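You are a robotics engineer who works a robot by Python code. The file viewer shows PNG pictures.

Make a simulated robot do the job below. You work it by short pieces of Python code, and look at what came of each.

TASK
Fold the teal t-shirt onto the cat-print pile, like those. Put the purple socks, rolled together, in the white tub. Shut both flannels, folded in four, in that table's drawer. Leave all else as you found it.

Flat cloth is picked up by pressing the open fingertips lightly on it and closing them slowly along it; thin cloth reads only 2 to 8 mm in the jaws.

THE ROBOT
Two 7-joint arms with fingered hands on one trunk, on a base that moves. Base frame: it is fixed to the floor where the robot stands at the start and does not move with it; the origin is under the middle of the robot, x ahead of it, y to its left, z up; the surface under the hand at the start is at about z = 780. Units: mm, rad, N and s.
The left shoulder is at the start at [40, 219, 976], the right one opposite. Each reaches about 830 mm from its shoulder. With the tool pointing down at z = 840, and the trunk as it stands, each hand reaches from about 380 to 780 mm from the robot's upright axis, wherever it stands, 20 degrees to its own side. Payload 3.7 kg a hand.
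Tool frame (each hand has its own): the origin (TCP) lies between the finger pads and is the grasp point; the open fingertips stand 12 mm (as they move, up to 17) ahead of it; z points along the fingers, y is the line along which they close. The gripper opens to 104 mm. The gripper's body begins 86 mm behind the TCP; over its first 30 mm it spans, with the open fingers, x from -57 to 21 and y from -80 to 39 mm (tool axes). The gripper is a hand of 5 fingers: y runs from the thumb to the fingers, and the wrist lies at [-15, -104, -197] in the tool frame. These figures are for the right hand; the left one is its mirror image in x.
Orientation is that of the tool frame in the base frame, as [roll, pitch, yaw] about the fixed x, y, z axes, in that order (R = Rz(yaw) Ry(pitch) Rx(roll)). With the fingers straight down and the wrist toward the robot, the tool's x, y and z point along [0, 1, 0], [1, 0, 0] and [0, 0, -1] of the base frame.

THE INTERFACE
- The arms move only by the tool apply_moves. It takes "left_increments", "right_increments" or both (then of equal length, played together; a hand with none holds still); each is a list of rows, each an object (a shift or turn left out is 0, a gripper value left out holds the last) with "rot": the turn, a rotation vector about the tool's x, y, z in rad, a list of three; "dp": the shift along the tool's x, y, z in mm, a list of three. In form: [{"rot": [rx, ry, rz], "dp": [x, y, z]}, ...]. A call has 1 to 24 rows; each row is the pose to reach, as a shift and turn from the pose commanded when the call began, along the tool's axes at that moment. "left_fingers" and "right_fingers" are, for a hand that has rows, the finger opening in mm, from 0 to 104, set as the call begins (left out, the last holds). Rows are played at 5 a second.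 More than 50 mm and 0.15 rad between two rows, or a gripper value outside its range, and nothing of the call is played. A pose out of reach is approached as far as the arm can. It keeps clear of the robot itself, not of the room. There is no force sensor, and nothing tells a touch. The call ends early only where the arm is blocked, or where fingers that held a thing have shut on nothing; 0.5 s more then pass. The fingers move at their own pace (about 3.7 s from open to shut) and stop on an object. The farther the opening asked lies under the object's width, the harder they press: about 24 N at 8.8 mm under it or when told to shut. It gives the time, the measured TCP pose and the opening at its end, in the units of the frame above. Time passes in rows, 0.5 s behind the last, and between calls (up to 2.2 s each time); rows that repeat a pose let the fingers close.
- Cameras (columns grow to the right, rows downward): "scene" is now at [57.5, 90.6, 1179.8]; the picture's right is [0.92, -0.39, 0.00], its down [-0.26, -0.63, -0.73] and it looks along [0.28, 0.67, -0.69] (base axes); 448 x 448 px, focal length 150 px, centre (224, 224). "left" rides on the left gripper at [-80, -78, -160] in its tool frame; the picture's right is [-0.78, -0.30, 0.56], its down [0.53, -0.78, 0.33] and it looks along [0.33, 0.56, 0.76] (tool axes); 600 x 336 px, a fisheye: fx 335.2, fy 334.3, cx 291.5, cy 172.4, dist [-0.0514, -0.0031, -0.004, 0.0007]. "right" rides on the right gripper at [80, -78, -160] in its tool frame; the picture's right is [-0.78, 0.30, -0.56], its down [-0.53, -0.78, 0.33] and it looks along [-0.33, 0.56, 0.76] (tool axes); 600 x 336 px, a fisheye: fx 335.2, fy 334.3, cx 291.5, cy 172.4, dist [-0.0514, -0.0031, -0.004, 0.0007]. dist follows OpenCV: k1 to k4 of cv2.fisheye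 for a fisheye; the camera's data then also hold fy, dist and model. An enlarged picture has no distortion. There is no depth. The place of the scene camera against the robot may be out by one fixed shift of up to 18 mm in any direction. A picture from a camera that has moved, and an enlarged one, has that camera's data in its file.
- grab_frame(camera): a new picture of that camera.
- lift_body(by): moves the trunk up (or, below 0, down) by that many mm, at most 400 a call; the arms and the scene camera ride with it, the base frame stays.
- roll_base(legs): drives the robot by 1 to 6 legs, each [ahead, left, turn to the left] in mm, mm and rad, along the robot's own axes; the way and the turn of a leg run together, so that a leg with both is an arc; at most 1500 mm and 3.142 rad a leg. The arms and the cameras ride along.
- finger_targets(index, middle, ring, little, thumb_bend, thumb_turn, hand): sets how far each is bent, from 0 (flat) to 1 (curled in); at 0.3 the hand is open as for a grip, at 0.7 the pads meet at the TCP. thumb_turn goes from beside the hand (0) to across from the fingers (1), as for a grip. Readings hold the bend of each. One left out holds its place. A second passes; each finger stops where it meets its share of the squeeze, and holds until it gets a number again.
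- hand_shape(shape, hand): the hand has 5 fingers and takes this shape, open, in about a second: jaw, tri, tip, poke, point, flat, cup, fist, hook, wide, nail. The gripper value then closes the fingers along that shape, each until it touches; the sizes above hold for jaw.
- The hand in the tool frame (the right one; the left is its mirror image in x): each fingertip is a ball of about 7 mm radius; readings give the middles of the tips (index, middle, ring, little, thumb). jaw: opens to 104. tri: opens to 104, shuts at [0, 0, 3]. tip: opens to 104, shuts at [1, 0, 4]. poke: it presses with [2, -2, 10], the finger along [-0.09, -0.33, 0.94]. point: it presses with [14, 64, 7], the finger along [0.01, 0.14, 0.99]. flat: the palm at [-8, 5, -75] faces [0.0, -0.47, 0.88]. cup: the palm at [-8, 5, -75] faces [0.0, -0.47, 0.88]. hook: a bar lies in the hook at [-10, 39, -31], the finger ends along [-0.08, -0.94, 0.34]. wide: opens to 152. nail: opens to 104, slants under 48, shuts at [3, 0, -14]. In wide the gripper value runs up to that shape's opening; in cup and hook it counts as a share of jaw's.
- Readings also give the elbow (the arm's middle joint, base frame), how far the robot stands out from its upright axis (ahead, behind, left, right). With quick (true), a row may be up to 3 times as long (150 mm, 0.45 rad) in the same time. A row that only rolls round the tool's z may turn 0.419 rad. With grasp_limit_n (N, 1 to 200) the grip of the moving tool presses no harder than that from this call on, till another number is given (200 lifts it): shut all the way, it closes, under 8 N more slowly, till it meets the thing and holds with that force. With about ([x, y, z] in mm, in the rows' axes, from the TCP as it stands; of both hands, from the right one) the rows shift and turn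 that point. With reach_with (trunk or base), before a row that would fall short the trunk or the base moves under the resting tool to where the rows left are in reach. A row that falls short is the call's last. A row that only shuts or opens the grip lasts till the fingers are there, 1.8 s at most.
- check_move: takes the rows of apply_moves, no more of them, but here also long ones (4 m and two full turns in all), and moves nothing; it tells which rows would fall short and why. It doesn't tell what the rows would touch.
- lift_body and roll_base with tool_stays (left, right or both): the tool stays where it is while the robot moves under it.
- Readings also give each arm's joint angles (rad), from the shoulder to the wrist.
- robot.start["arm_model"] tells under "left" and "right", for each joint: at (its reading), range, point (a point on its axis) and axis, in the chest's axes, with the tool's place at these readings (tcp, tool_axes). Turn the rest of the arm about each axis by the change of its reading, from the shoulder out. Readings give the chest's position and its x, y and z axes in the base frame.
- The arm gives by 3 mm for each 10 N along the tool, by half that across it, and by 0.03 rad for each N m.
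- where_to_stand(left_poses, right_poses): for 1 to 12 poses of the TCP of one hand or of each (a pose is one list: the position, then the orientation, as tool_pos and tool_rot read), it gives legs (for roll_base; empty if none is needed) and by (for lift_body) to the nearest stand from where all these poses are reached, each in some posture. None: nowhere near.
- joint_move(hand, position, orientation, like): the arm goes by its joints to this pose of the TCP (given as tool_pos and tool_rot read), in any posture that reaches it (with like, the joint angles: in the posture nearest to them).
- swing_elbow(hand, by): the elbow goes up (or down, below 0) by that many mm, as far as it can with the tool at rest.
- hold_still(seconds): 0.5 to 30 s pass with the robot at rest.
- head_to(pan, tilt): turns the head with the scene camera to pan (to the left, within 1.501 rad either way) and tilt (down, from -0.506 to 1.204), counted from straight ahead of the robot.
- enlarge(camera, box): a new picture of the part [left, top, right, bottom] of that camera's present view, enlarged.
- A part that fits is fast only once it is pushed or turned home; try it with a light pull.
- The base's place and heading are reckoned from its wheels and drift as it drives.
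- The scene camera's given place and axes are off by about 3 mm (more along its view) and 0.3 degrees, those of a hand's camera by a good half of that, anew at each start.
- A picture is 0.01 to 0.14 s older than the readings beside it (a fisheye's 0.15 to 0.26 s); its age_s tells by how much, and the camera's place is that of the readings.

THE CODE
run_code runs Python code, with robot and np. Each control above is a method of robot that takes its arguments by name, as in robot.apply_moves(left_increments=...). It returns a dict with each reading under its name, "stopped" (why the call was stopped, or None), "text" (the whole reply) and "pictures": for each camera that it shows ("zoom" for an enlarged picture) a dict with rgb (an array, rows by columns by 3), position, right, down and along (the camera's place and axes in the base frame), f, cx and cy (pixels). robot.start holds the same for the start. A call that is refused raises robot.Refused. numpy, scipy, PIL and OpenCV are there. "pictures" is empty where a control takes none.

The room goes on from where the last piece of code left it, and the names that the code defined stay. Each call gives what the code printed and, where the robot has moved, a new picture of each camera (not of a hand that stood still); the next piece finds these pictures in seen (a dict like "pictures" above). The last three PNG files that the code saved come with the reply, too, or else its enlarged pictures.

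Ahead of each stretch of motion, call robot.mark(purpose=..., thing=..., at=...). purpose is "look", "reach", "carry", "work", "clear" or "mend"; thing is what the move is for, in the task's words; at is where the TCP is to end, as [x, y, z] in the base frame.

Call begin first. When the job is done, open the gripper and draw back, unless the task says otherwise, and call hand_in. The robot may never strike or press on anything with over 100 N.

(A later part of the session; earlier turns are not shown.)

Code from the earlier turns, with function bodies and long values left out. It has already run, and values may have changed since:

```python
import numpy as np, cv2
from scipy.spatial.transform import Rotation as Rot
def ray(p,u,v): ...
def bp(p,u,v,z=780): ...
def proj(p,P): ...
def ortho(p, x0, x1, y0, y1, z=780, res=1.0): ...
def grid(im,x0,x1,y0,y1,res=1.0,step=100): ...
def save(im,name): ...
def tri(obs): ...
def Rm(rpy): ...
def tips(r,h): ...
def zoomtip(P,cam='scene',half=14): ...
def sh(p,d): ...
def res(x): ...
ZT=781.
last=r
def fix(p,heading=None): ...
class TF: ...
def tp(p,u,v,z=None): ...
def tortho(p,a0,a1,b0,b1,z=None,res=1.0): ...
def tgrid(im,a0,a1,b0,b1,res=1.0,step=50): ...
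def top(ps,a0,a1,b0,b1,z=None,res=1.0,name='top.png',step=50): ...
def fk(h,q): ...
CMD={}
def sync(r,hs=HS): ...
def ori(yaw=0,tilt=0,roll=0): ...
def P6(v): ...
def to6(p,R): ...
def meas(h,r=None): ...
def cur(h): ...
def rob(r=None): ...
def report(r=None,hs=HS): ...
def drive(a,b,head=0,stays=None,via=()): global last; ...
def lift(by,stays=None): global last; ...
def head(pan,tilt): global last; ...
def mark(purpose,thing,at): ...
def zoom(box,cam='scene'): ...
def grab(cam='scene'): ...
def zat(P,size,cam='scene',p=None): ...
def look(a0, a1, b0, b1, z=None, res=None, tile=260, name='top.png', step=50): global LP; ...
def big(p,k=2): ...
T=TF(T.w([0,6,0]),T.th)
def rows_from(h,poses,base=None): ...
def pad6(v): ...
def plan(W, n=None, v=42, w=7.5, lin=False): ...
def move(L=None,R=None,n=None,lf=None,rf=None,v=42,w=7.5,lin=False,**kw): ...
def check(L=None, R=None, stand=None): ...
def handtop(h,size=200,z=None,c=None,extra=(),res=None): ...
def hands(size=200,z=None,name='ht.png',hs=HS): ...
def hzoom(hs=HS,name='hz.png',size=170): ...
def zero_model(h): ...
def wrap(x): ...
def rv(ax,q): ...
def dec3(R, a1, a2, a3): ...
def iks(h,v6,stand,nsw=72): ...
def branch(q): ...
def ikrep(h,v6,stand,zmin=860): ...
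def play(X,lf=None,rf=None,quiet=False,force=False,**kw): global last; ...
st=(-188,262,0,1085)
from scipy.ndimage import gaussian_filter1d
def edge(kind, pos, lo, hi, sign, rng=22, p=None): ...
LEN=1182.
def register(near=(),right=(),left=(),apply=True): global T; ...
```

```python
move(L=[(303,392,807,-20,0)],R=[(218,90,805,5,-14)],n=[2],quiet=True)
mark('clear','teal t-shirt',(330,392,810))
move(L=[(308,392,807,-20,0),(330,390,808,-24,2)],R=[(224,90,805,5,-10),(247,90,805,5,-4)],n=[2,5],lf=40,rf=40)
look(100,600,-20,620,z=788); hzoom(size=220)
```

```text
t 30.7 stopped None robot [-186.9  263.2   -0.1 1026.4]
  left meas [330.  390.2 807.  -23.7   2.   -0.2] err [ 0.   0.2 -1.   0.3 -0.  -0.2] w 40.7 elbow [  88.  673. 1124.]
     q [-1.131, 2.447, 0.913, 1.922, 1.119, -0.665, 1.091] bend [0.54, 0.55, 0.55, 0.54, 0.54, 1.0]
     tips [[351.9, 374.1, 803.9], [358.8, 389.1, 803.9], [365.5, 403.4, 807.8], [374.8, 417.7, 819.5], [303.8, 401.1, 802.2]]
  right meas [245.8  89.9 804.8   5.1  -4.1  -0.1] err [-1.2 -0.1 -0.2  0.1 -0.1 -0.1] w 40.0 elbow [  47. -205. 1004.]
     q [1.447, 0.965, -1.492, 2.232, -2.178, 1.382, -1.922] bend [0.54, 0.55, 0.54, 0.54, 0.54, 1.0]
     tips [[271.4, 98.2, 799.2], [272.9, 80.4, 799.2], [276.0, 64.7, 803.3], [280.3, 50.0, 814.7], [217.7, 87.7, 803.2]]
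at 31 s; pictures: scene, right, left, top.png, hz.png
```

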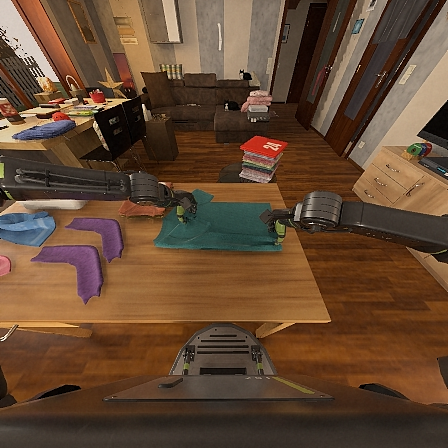

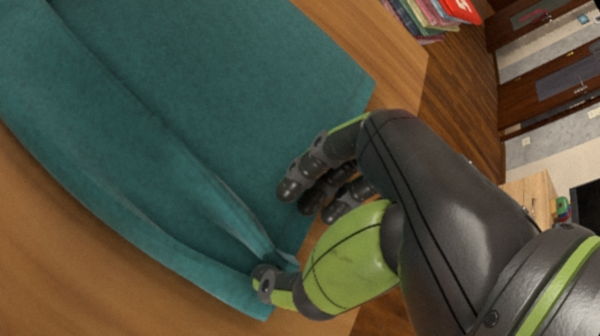

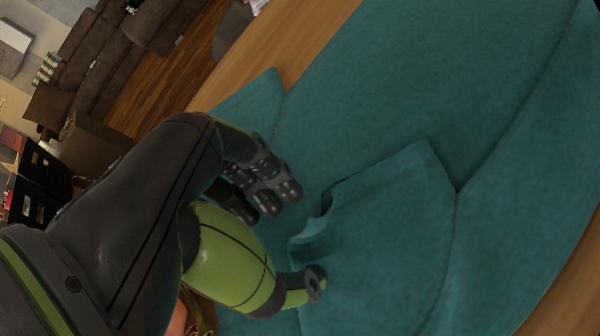

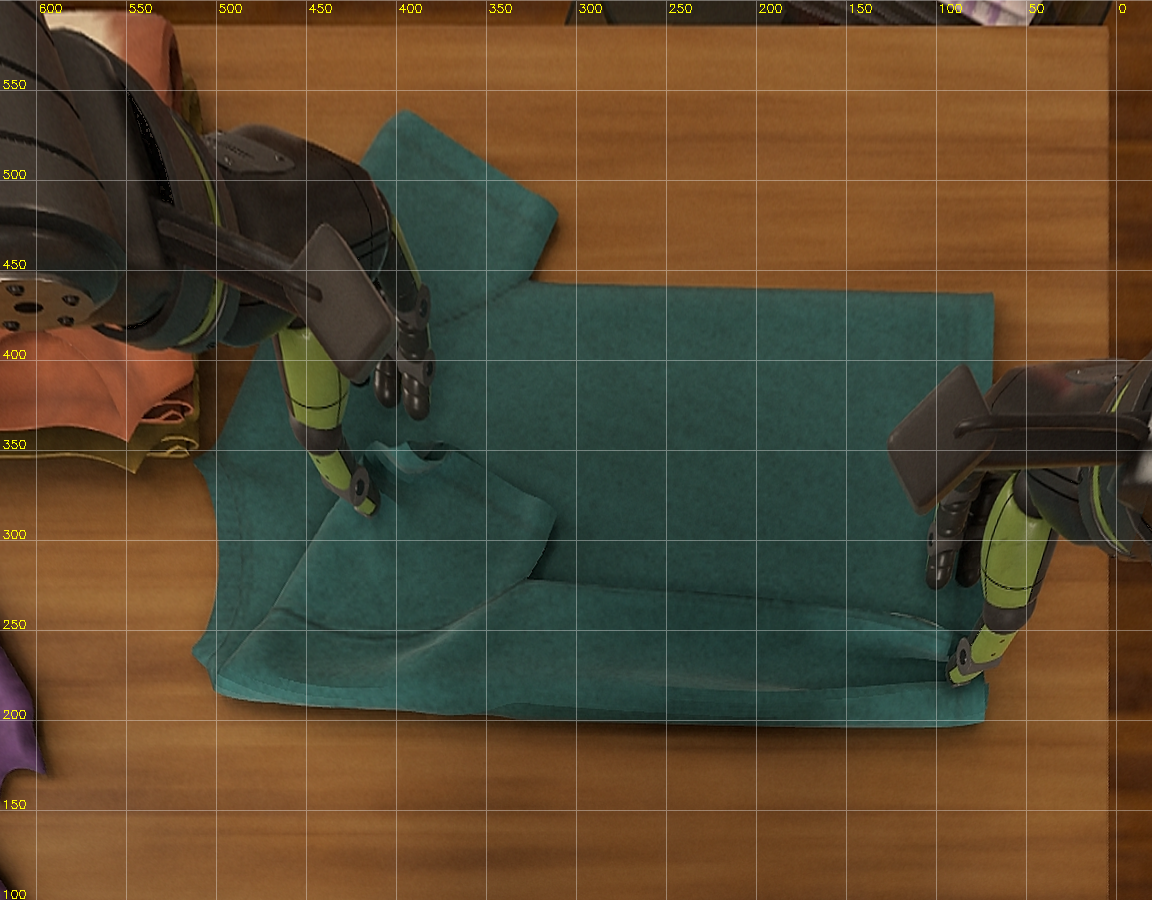

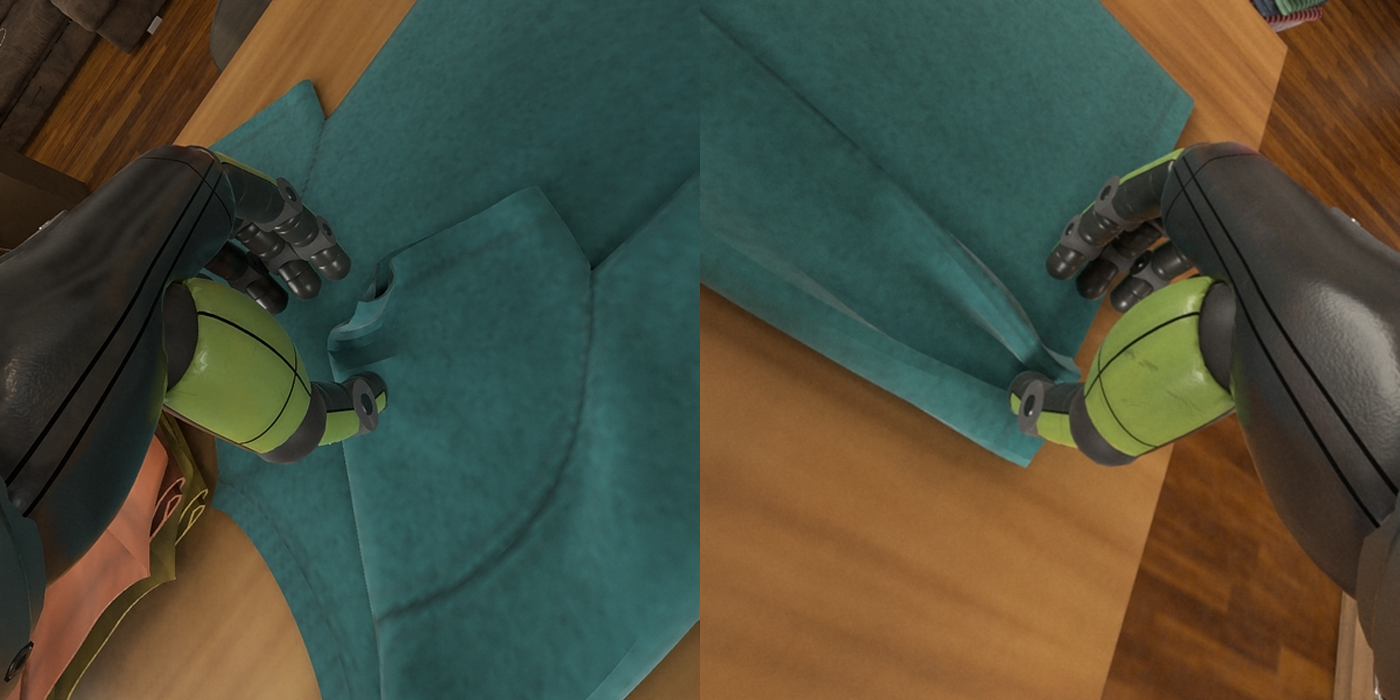

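```python
mark('reach','teal t-shirt',(417,90,812))
move(L=[(332,392,835,-24,2),(335,400,890,-22,2),(335,420,930,-20,0),(335,420,935,-20,0)],
     R=[(285,86,801,5,0),(320,88,822,4,0),(405,90,826,3,0),(417,90,812,3,0)],n=[3,2,3,2],rf=30)
st=rob()
o=ikrep('left',(504,394,900,0,0),st); ikrep('left',(504,394,791,0,0),st); ikrep('left',(480,394,791,0,0),st)
look(100,600,-20,620,z=788)
```

```text
t 33.2 stopped None robot [-187.   263.2   -0.1 1026.8]
  left meas [334.8 420.7 934.5 -19.9   0.1   0. ] err [-0.2  0.7 -0.5  0.1  0.1  0. ] w 40.7 elbow [  46.  688. 1175.]
     q [-0.874, 2.389, 0.997, 1.845, 1.599, -0.873, 0.75] bend [0.54, 0.55, 0.55, 0.54, 0.54, 1.0]
     tips [[357.6, 406.1, 930.5], [363.5, 421.6, 930.5], [369.3, 436.2, 934.5], [378.0, 450.9, 946.1], [307.8, 429.8, 930.7]]
  right meas [415.5  90.8 812.3   3.1   0.1  -0.1] err [-1.5  0.8  0.3  0.1  0.1 -0.1] w 28.3 elbow [ 108. -143. 1002.]
     q [1.464, 0.691, -1.466, 1.578, -2.155, 1.18, -2.224] bend [0.59, 0.59, 0.58, 0.59, 0.6, 1.0]
     tips [[437.3, 98.3, 808.0], [438.2, 81.3, 808.1], [440.2, 64.4, 812.7], [441.9, 49.5, 825.0], [394.0, 89.4, 809.1]]
left [504, 394, 900, 0, 0] D=555  | N+ m=0.61 q=[1.9, 0.3, -1.9, 1.0, -1.6, 1.0, -2.4] | N- m=0.75 q=[1.7, 0.3, -1.6, 1.0, 1.2, -1.2, 0.7]
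left [504, 394, 791, 0, 0] D=552  | N+ m=0.71 q=[1.6, 0.3, -1.8, 1.0, -1.9, 0.9, -2.3] | N- m=0.76 q=[1.5, 0.4, -1.6, 1.0, 1.1, -1.0, 0.8]
left [480, 394, 791, 0, 0] D=528  | N+ m=0.79 q=[1.6, 0.4, -1.7, 1.2, -2.0, 1.0, -2.2] | N- m=0.83 q=[1.5, 0.4, -1.6, 1.2, 1.0, -1.1, 0.9]
at 33 s; pictures: scene, right, left, top.png
```

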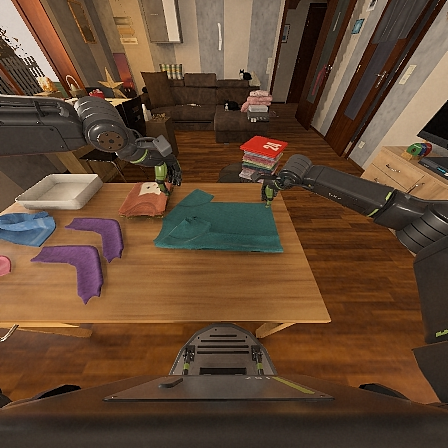

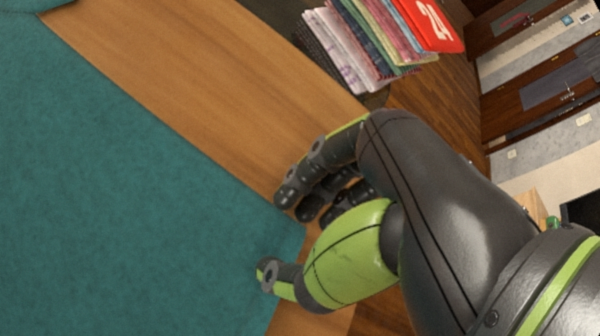

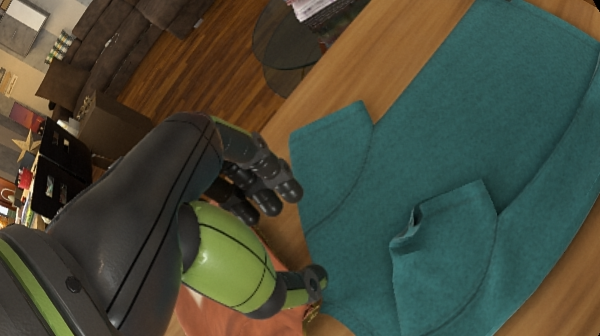

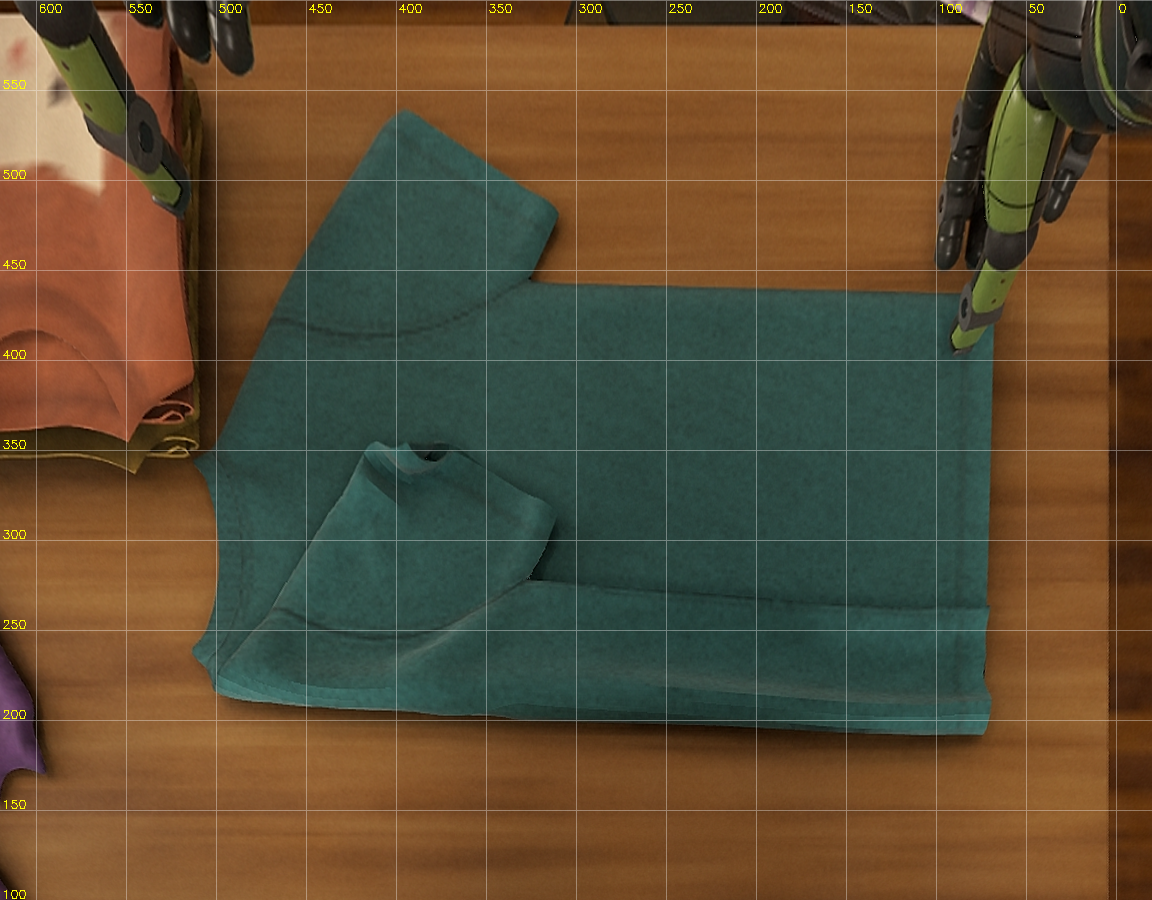

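```python
def jmove(h,v6,like=None):
    global last
    p,R=P6(v6); kw={} if like is None else dict(like=[float(x) for x in like])
    last=robot.joint_move(hand=h,position=[float(x) for x in p],orientation=[float(x) for x in Rot.from_matrix(R).as_euler('xyz')],**kw)
    sync(last,(h,)); report(hs=(h,)); return last
mark('reach','teal t-shirt',(504,394,791))
try: jmove('left',(500,394,880,0,0),like=[1.6,0.35,-1.55,1.0,1.2,-1.2,0.7])
except robot.Refused as e: print('refused',e)
```

```text
t 38.7 stopped None robot [-186.9  263.2   -0.1 1028.8]
  left meas [500.7 393.4 879.6   0.   -0.1  -0.1] err [0. 0. 0. 0. 0. 0.] w 40.7 elbow [ 155.  577. 1042.]
     q [1.604, 0.365, -1.449, 1.047, 1.11, -1.203, 0.737] bend [0.54, 0.55, 0.55, 0.54, 0.54, 1.0]
     tips [[527.1, 387.4, 875.6], [527.4, 404.0, 875.5], [527.8, 419.7, 879.5], [531.1, 436.6, 891.1], [472.2, 392.8, 875.8]]
at 39 s; pictures: scene, left
```

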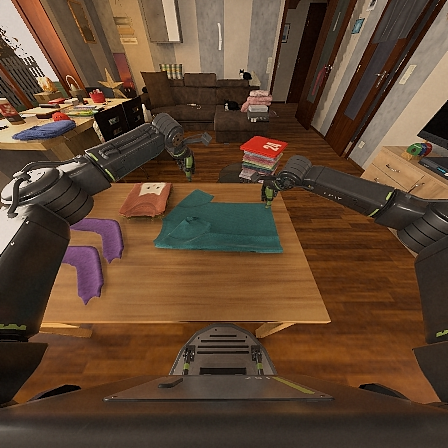

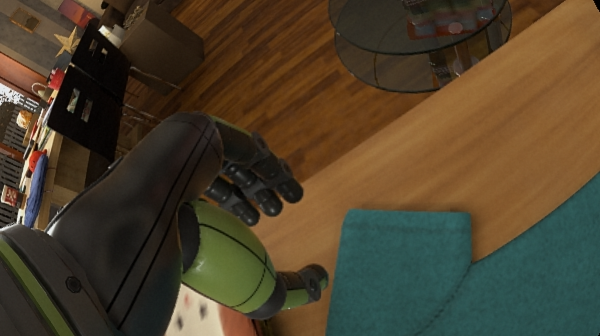

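```python
hands(z=784)
```

```text
at 39 s; pictures: ht.png
```

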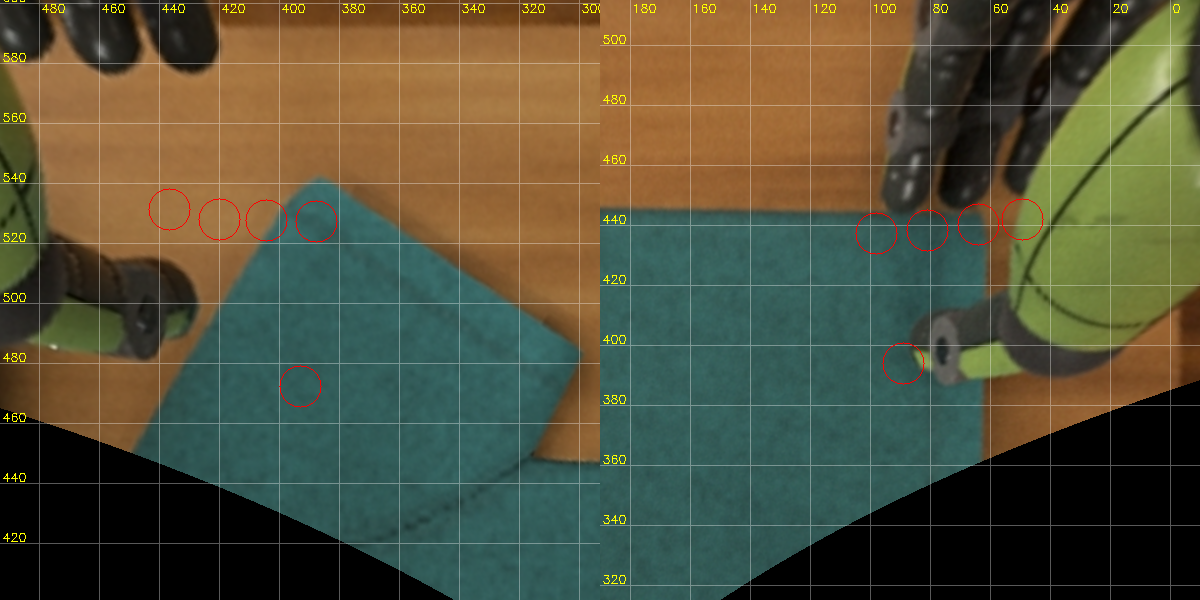

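```python
def errz(h): return (meas(h)-cur(h))[2]
move(L=[(507,384,808,0),(507,384,790,0)],R=[(420,85,805,3),(420,85,790,3)],n=[4,3],lf=32)
hands(z=784,size=140)
```

```text
t 40.6 stopped None robot [-187.   263.2   -0.1 1025.7]
  left meas [506.4 384.2 790.6   0.1   0.   -0.2] err [-0.6  0.2  0.6  0.1  0.  -0.2] w 30.6 elbow [158. 565. 999.]
     q [1.48, 0.326, -1.518, 0.995, 1.042, -1.052, 0.796] bend [0.58, 0.58, 0.58, 0.57, 0.58, 1.0]
     tips [[529.4, 378.4, 787.1], [529.2, 395.3, 786.3], [530.7, 411.0, 790.5], [532.8, 427.1, 802.1], [482.0, 383.9, 787.7]]
  right meas [419.   85.6 794.    3.3   0.3  -0. ] err [-1.   0.6  4.   0.3  0.3 -0. ] w 28.8 elbow [ 107. -144.  996.]
     q [1.447, 0.696, -1.496, 1.56, -2.171, 1.131, -2.22] bend [0.59, 0.59, 0.58, 0.59, 0.59, 1.0]
     tips [[440.7, 93.2, 789.8], [441.7, 76.2, 789.8], [443.7, 59.3, 794.4], [445.4, 44.4, 806.7], [396.1, 83.7, 790.7]]
at 41 s; pictures: scene, right, left, ht.png
```

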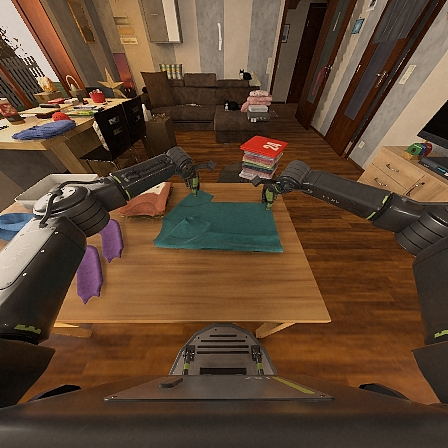

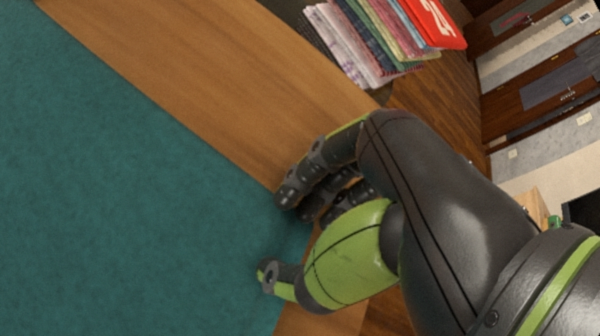

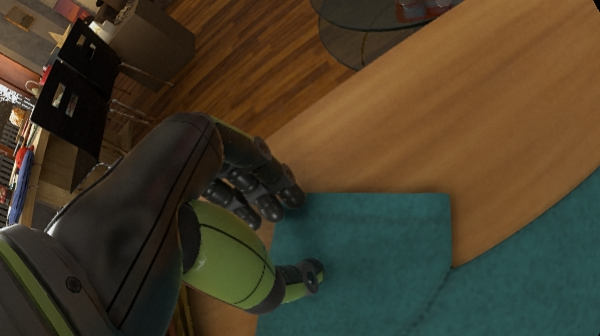

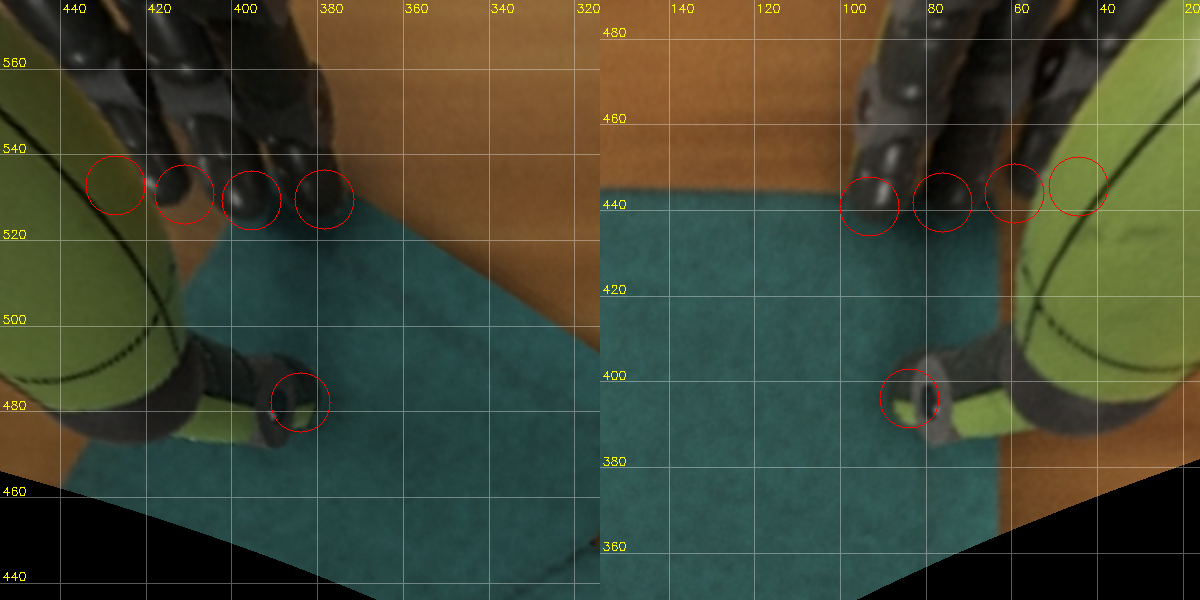

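```python
move(L=[(507,384,787,0,1.5),(496,384,787,0,1.5),(496,384,787,0,1.5)],R=[(420,85,790.5,3,1.5),(409,85,790.5,3,1.5),(409,85,790.5,3,1.5)],n=[1,5,2],lf=0,rf=0,lin=True,grasp_limit_n=12)
look(100,600,-20,620,z=788); hzoom()
```

```text
t 42.7 stopped None robot [-186.9  263.2   -0.1 1025.6]
  left meas [495.5 384.1 789.9   0.1   1.7   0.2] err [-0.5  0.1  2.9  0.1  0.2  0.2] w 0.0 elbow [153. 580. 997.]
     q [1.471, 0.375, -1.529, 1.108, 0.981, -1.058, 0.878] bend [0.68, 0.71, 0.72, 0.72, 0.7, 1.0]
     tips [[499.5, 379.3, 786.3], [497.8, 394.8, 785.5], [494.9, 411.7, 789.8], [496.8, 425.8, 801.5], [486.4, 385.4, 785.6]]
  right meas [408.1  85.9 795.    3.3   1.7   0.1] err [-0.9  0.9  4.5  0.3  0.2  0.1] w 0.0 elbow [ 100. -152.  995.]
     q [1.438, 0.728, -1.497, 1.63, -2.21, 1.133, -2.175] bend [0.69, 0.71, 0.72, 0.72, 0.7, 1.0]
     tips [[411.7, 93.8, 789.4], [412.6, 75.4, 790.6], [410.0, 58.4, 793.9], [412.4, 43.5, 806.5], [399.3, 84.3, 790.8]]
at 43 s; pictures: scene, right, left, top.png, hz.png
```

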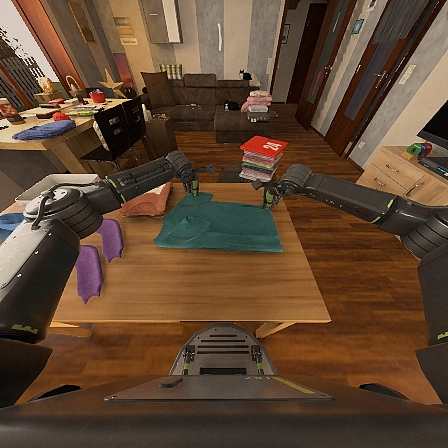

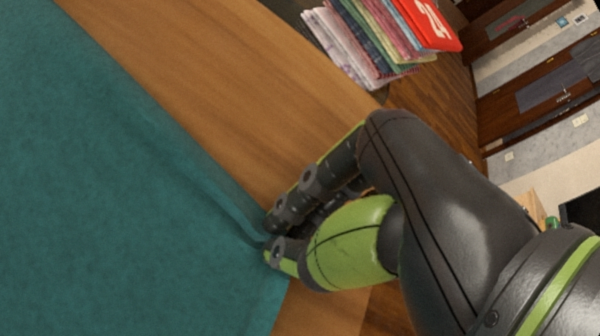

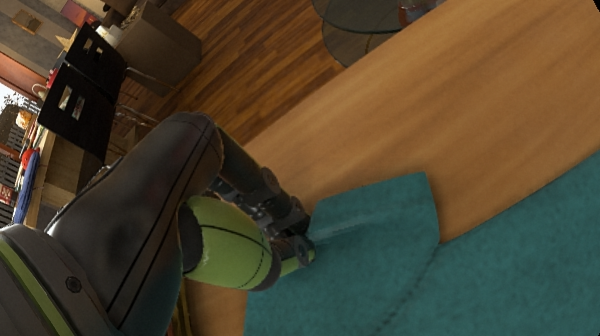

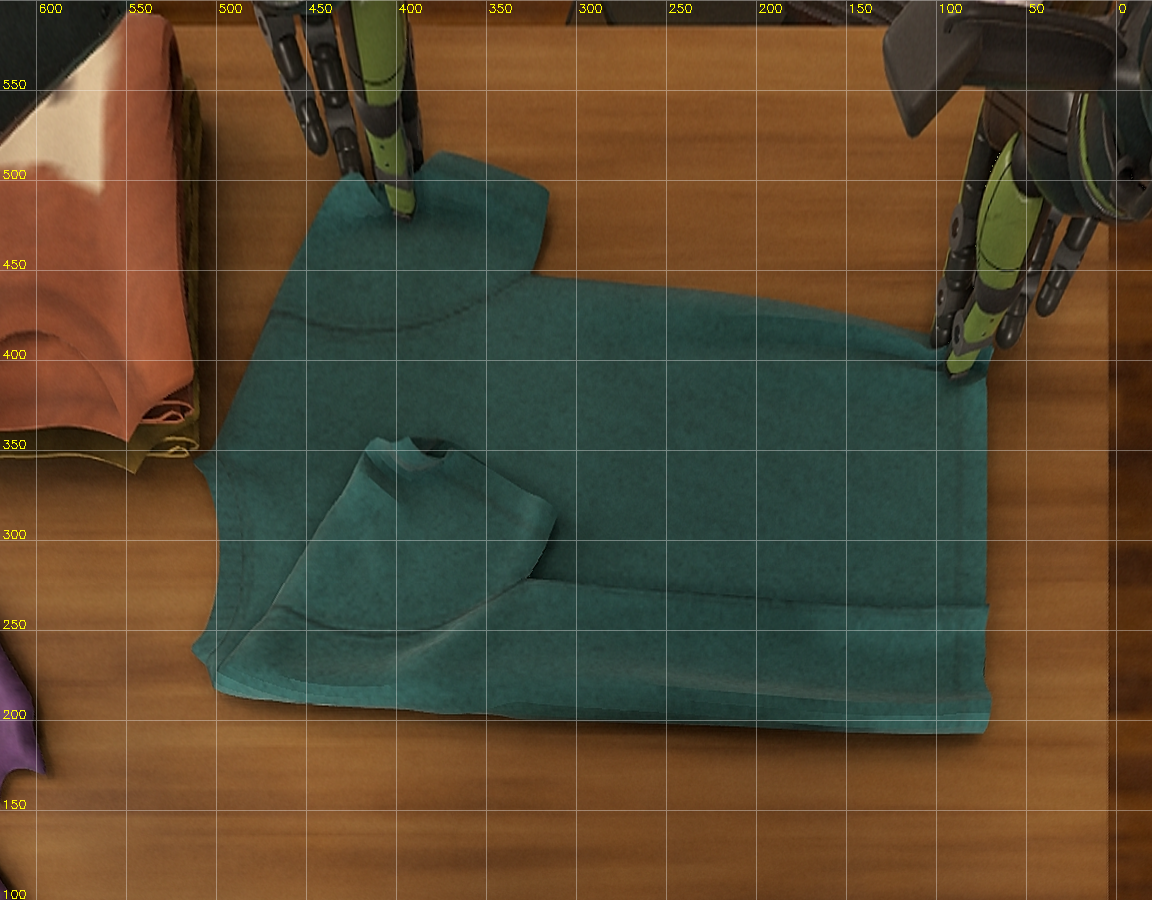

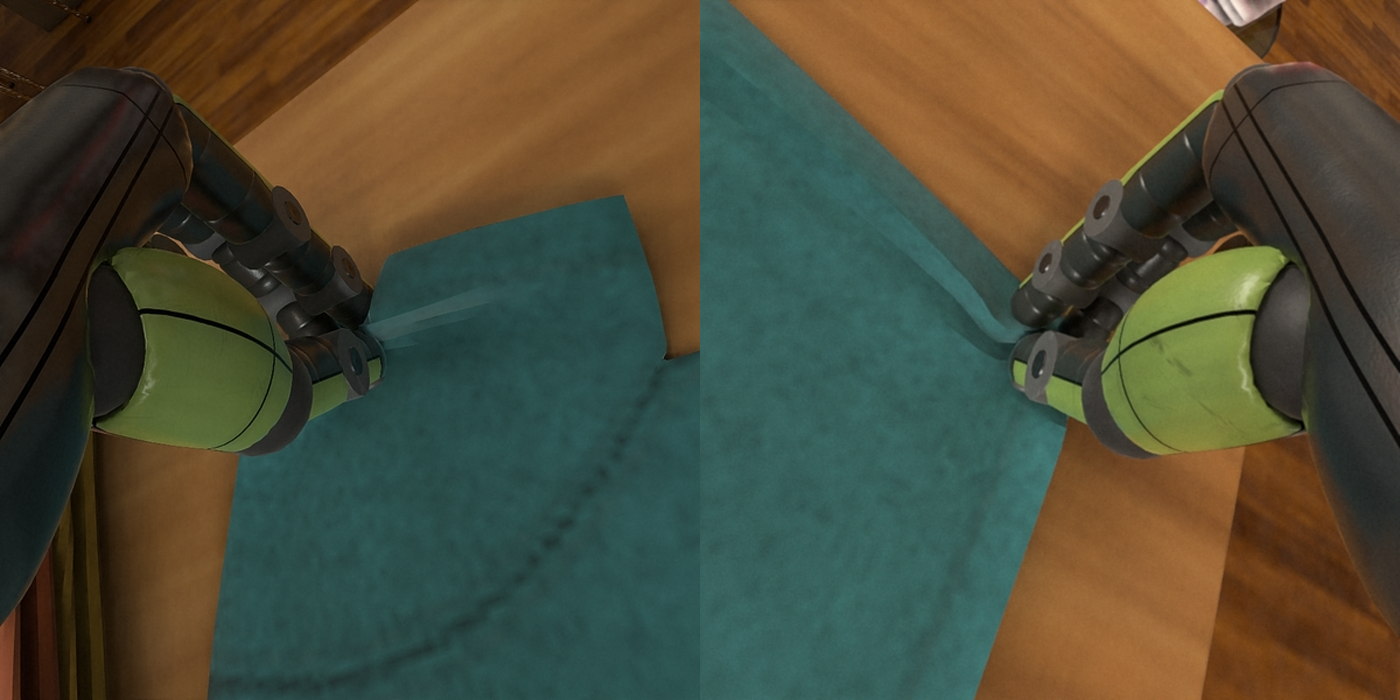

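```python
Lw=[(487,384,825,0,3),(445,384,868,0,8),(385,384,885,0,14),(325,384,865,0,20),(297,384,820,0,24)]
Rw=[(407,85,808,3,3),(394,85,822,3,8),(374,85,828,3,14),(354,85,822,3,20),(343,85,810,3,24)]
mark('work','teal t-shirt',Lw[-1])
move(L=Lw,R=Rw,n=[3,3,3,3,4])
look(100,600,-20,620,z=790); hzoom(size=220)
```

```text
t 46.5 stopped None robot [-187.   263.2   -0.1 1027.9]
  left meas [295.6 384.5 819.8  -0.   23.7  -0.1] err [-1.4  0.5 -0.2 -0.  -0.3 -0.1] w 0.0 elbow [ 88. 691. 984.]
     q [1.391, 0.778, -1.653, 2.295, 0.272, -1.499, 1.613] bend [0.68, 0.71, 0.72, 0.72, 0.7, 1.0]
     tips [[300.7, 379.7, 818.0], [299.4, 395.2, 816.5], [295.8, 411.5, 819.5], [292.6, 426.3, 830.8], [288.8, 385.8, 812.4]]
  right meas [341.8  85.1 810.    3.2  23.8  -0. ] err [-1.2  0.1 -0.   0.2 -0.2 -0. ] w 0.0 elbow [  42. -204.  972.]
     q [1.276, 0.96, -1.513, 2.155, -2.857, 1.169, -1.733] bend [0.69, 0.7, 0.72, 0.72, 0.7, 1.0]
     tips [[347.2, 93.2, 806.4], [347.5, 74.2, 806.9], [344.0, 57.6, 809.1], [341.5, 42.6, 821.4], [336.1, 83.8, 802.5]]
at 47 s; pictures: scene, right, left, top.png, hz.png
```

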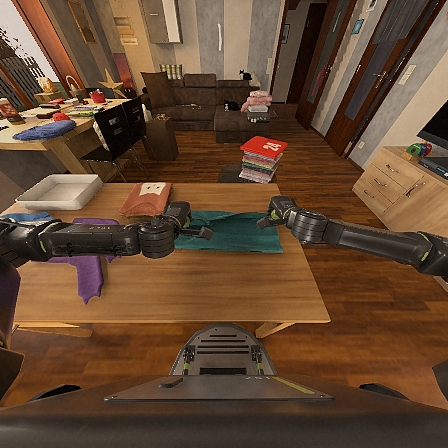

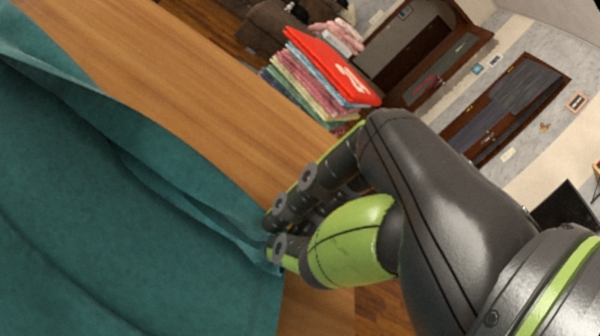

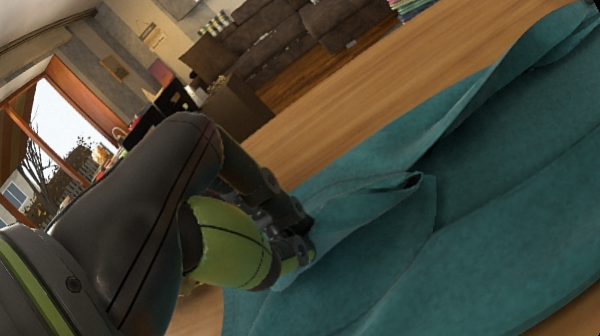

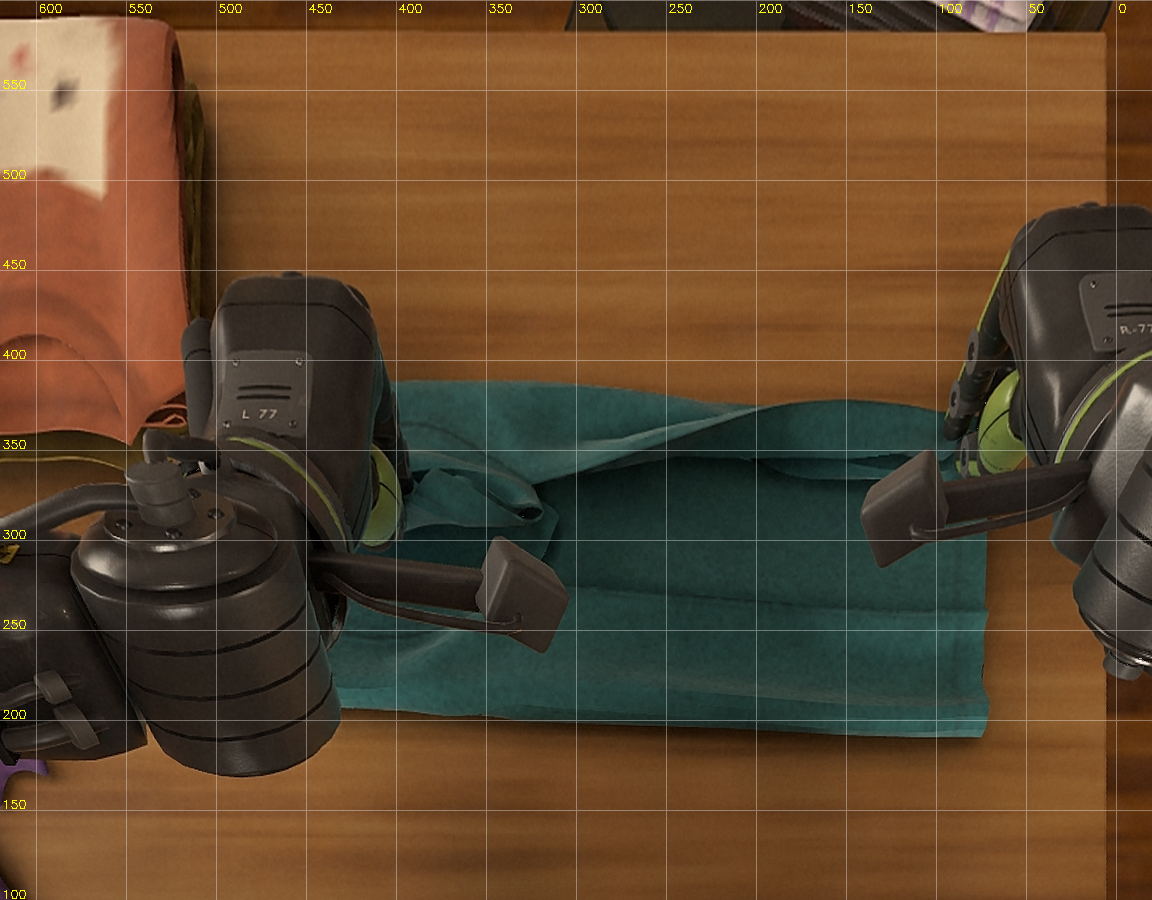

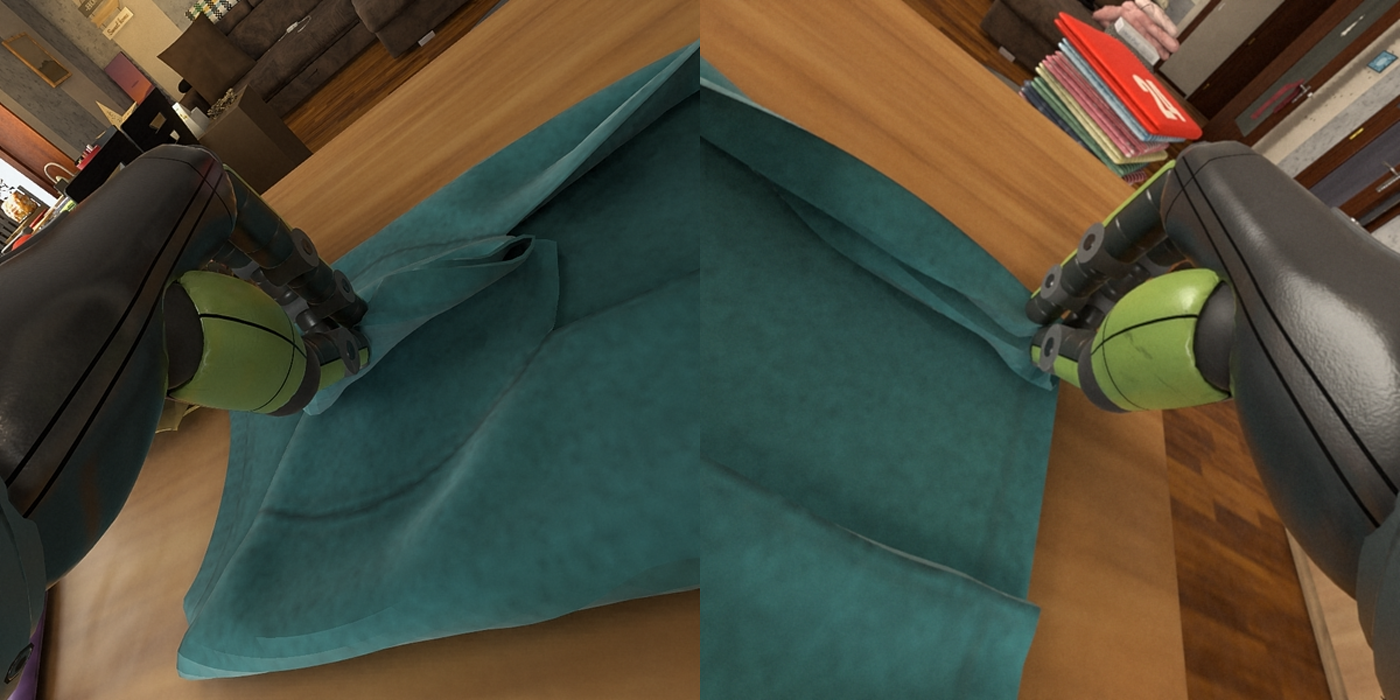

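```python
move(L=[(290,384,817,0,15)],R=[(331,85,809,3,15)],n=[2],quiet=True)
mark('clear','teal t-shirt',(285,85,850))
move(L=[(273,384,816,-3,0),(245,386,815,-6,-10),(238,390,850,-10,-10)],R=[(314,85,807,3,0),(283,85,805,3,-10),(278,85,845,3,-10)],n=[6,4,3],lf=34,rf=34)
look(100,600,-20,620,z=790); hzoom(size=300)
```

```text
t 50.6 stopped None robot [-187.   263.2   -0.1 1027. ]
  left meas [237.5 390.5 850.4 -10.1 -10.    0.3] err [-0.5  0.5  0.4 -0.1 -0.   0.3] w 35.4 elbow [  88.  696. 1033.]
     q [1.587, 0.799, -1.456, 2.145, 1.211, -1.489, 1.169] bend [0.57, 0.57, 0.57, 0.57, 0.56, 1.0]
     tips [[259.4, 380.7, 842.3], [261.8, 396.6, 842.2], [266.3, 414.1, 846.0], [274.0, 428.0, 857.8], [212.7, 394.4, 851.2]]
  right meas [276.4  85.7 845.1   3.   -9.8   0.2] err [-1.6  0.7  0.1 -0.   0.2  0.2] w 35.2 elbow [  67. -190. 1025.]
     q [1.548, 0.888, -1.436, 2.03, -1.953, 1.456, -2.047] bend [0.57, 0.57, 0.57, 0.57, 0.56, 1.0]
     tips [[298.9, 92.6, 837.3], [299.7, 75.4, 837.1], [302.6, 59.3, 840.8], [308.1, 43.8, 853.4], [250.1, 84.5, 846.9]]
at 51 s; pictures: scene, right, left, top.png, hz.png
```

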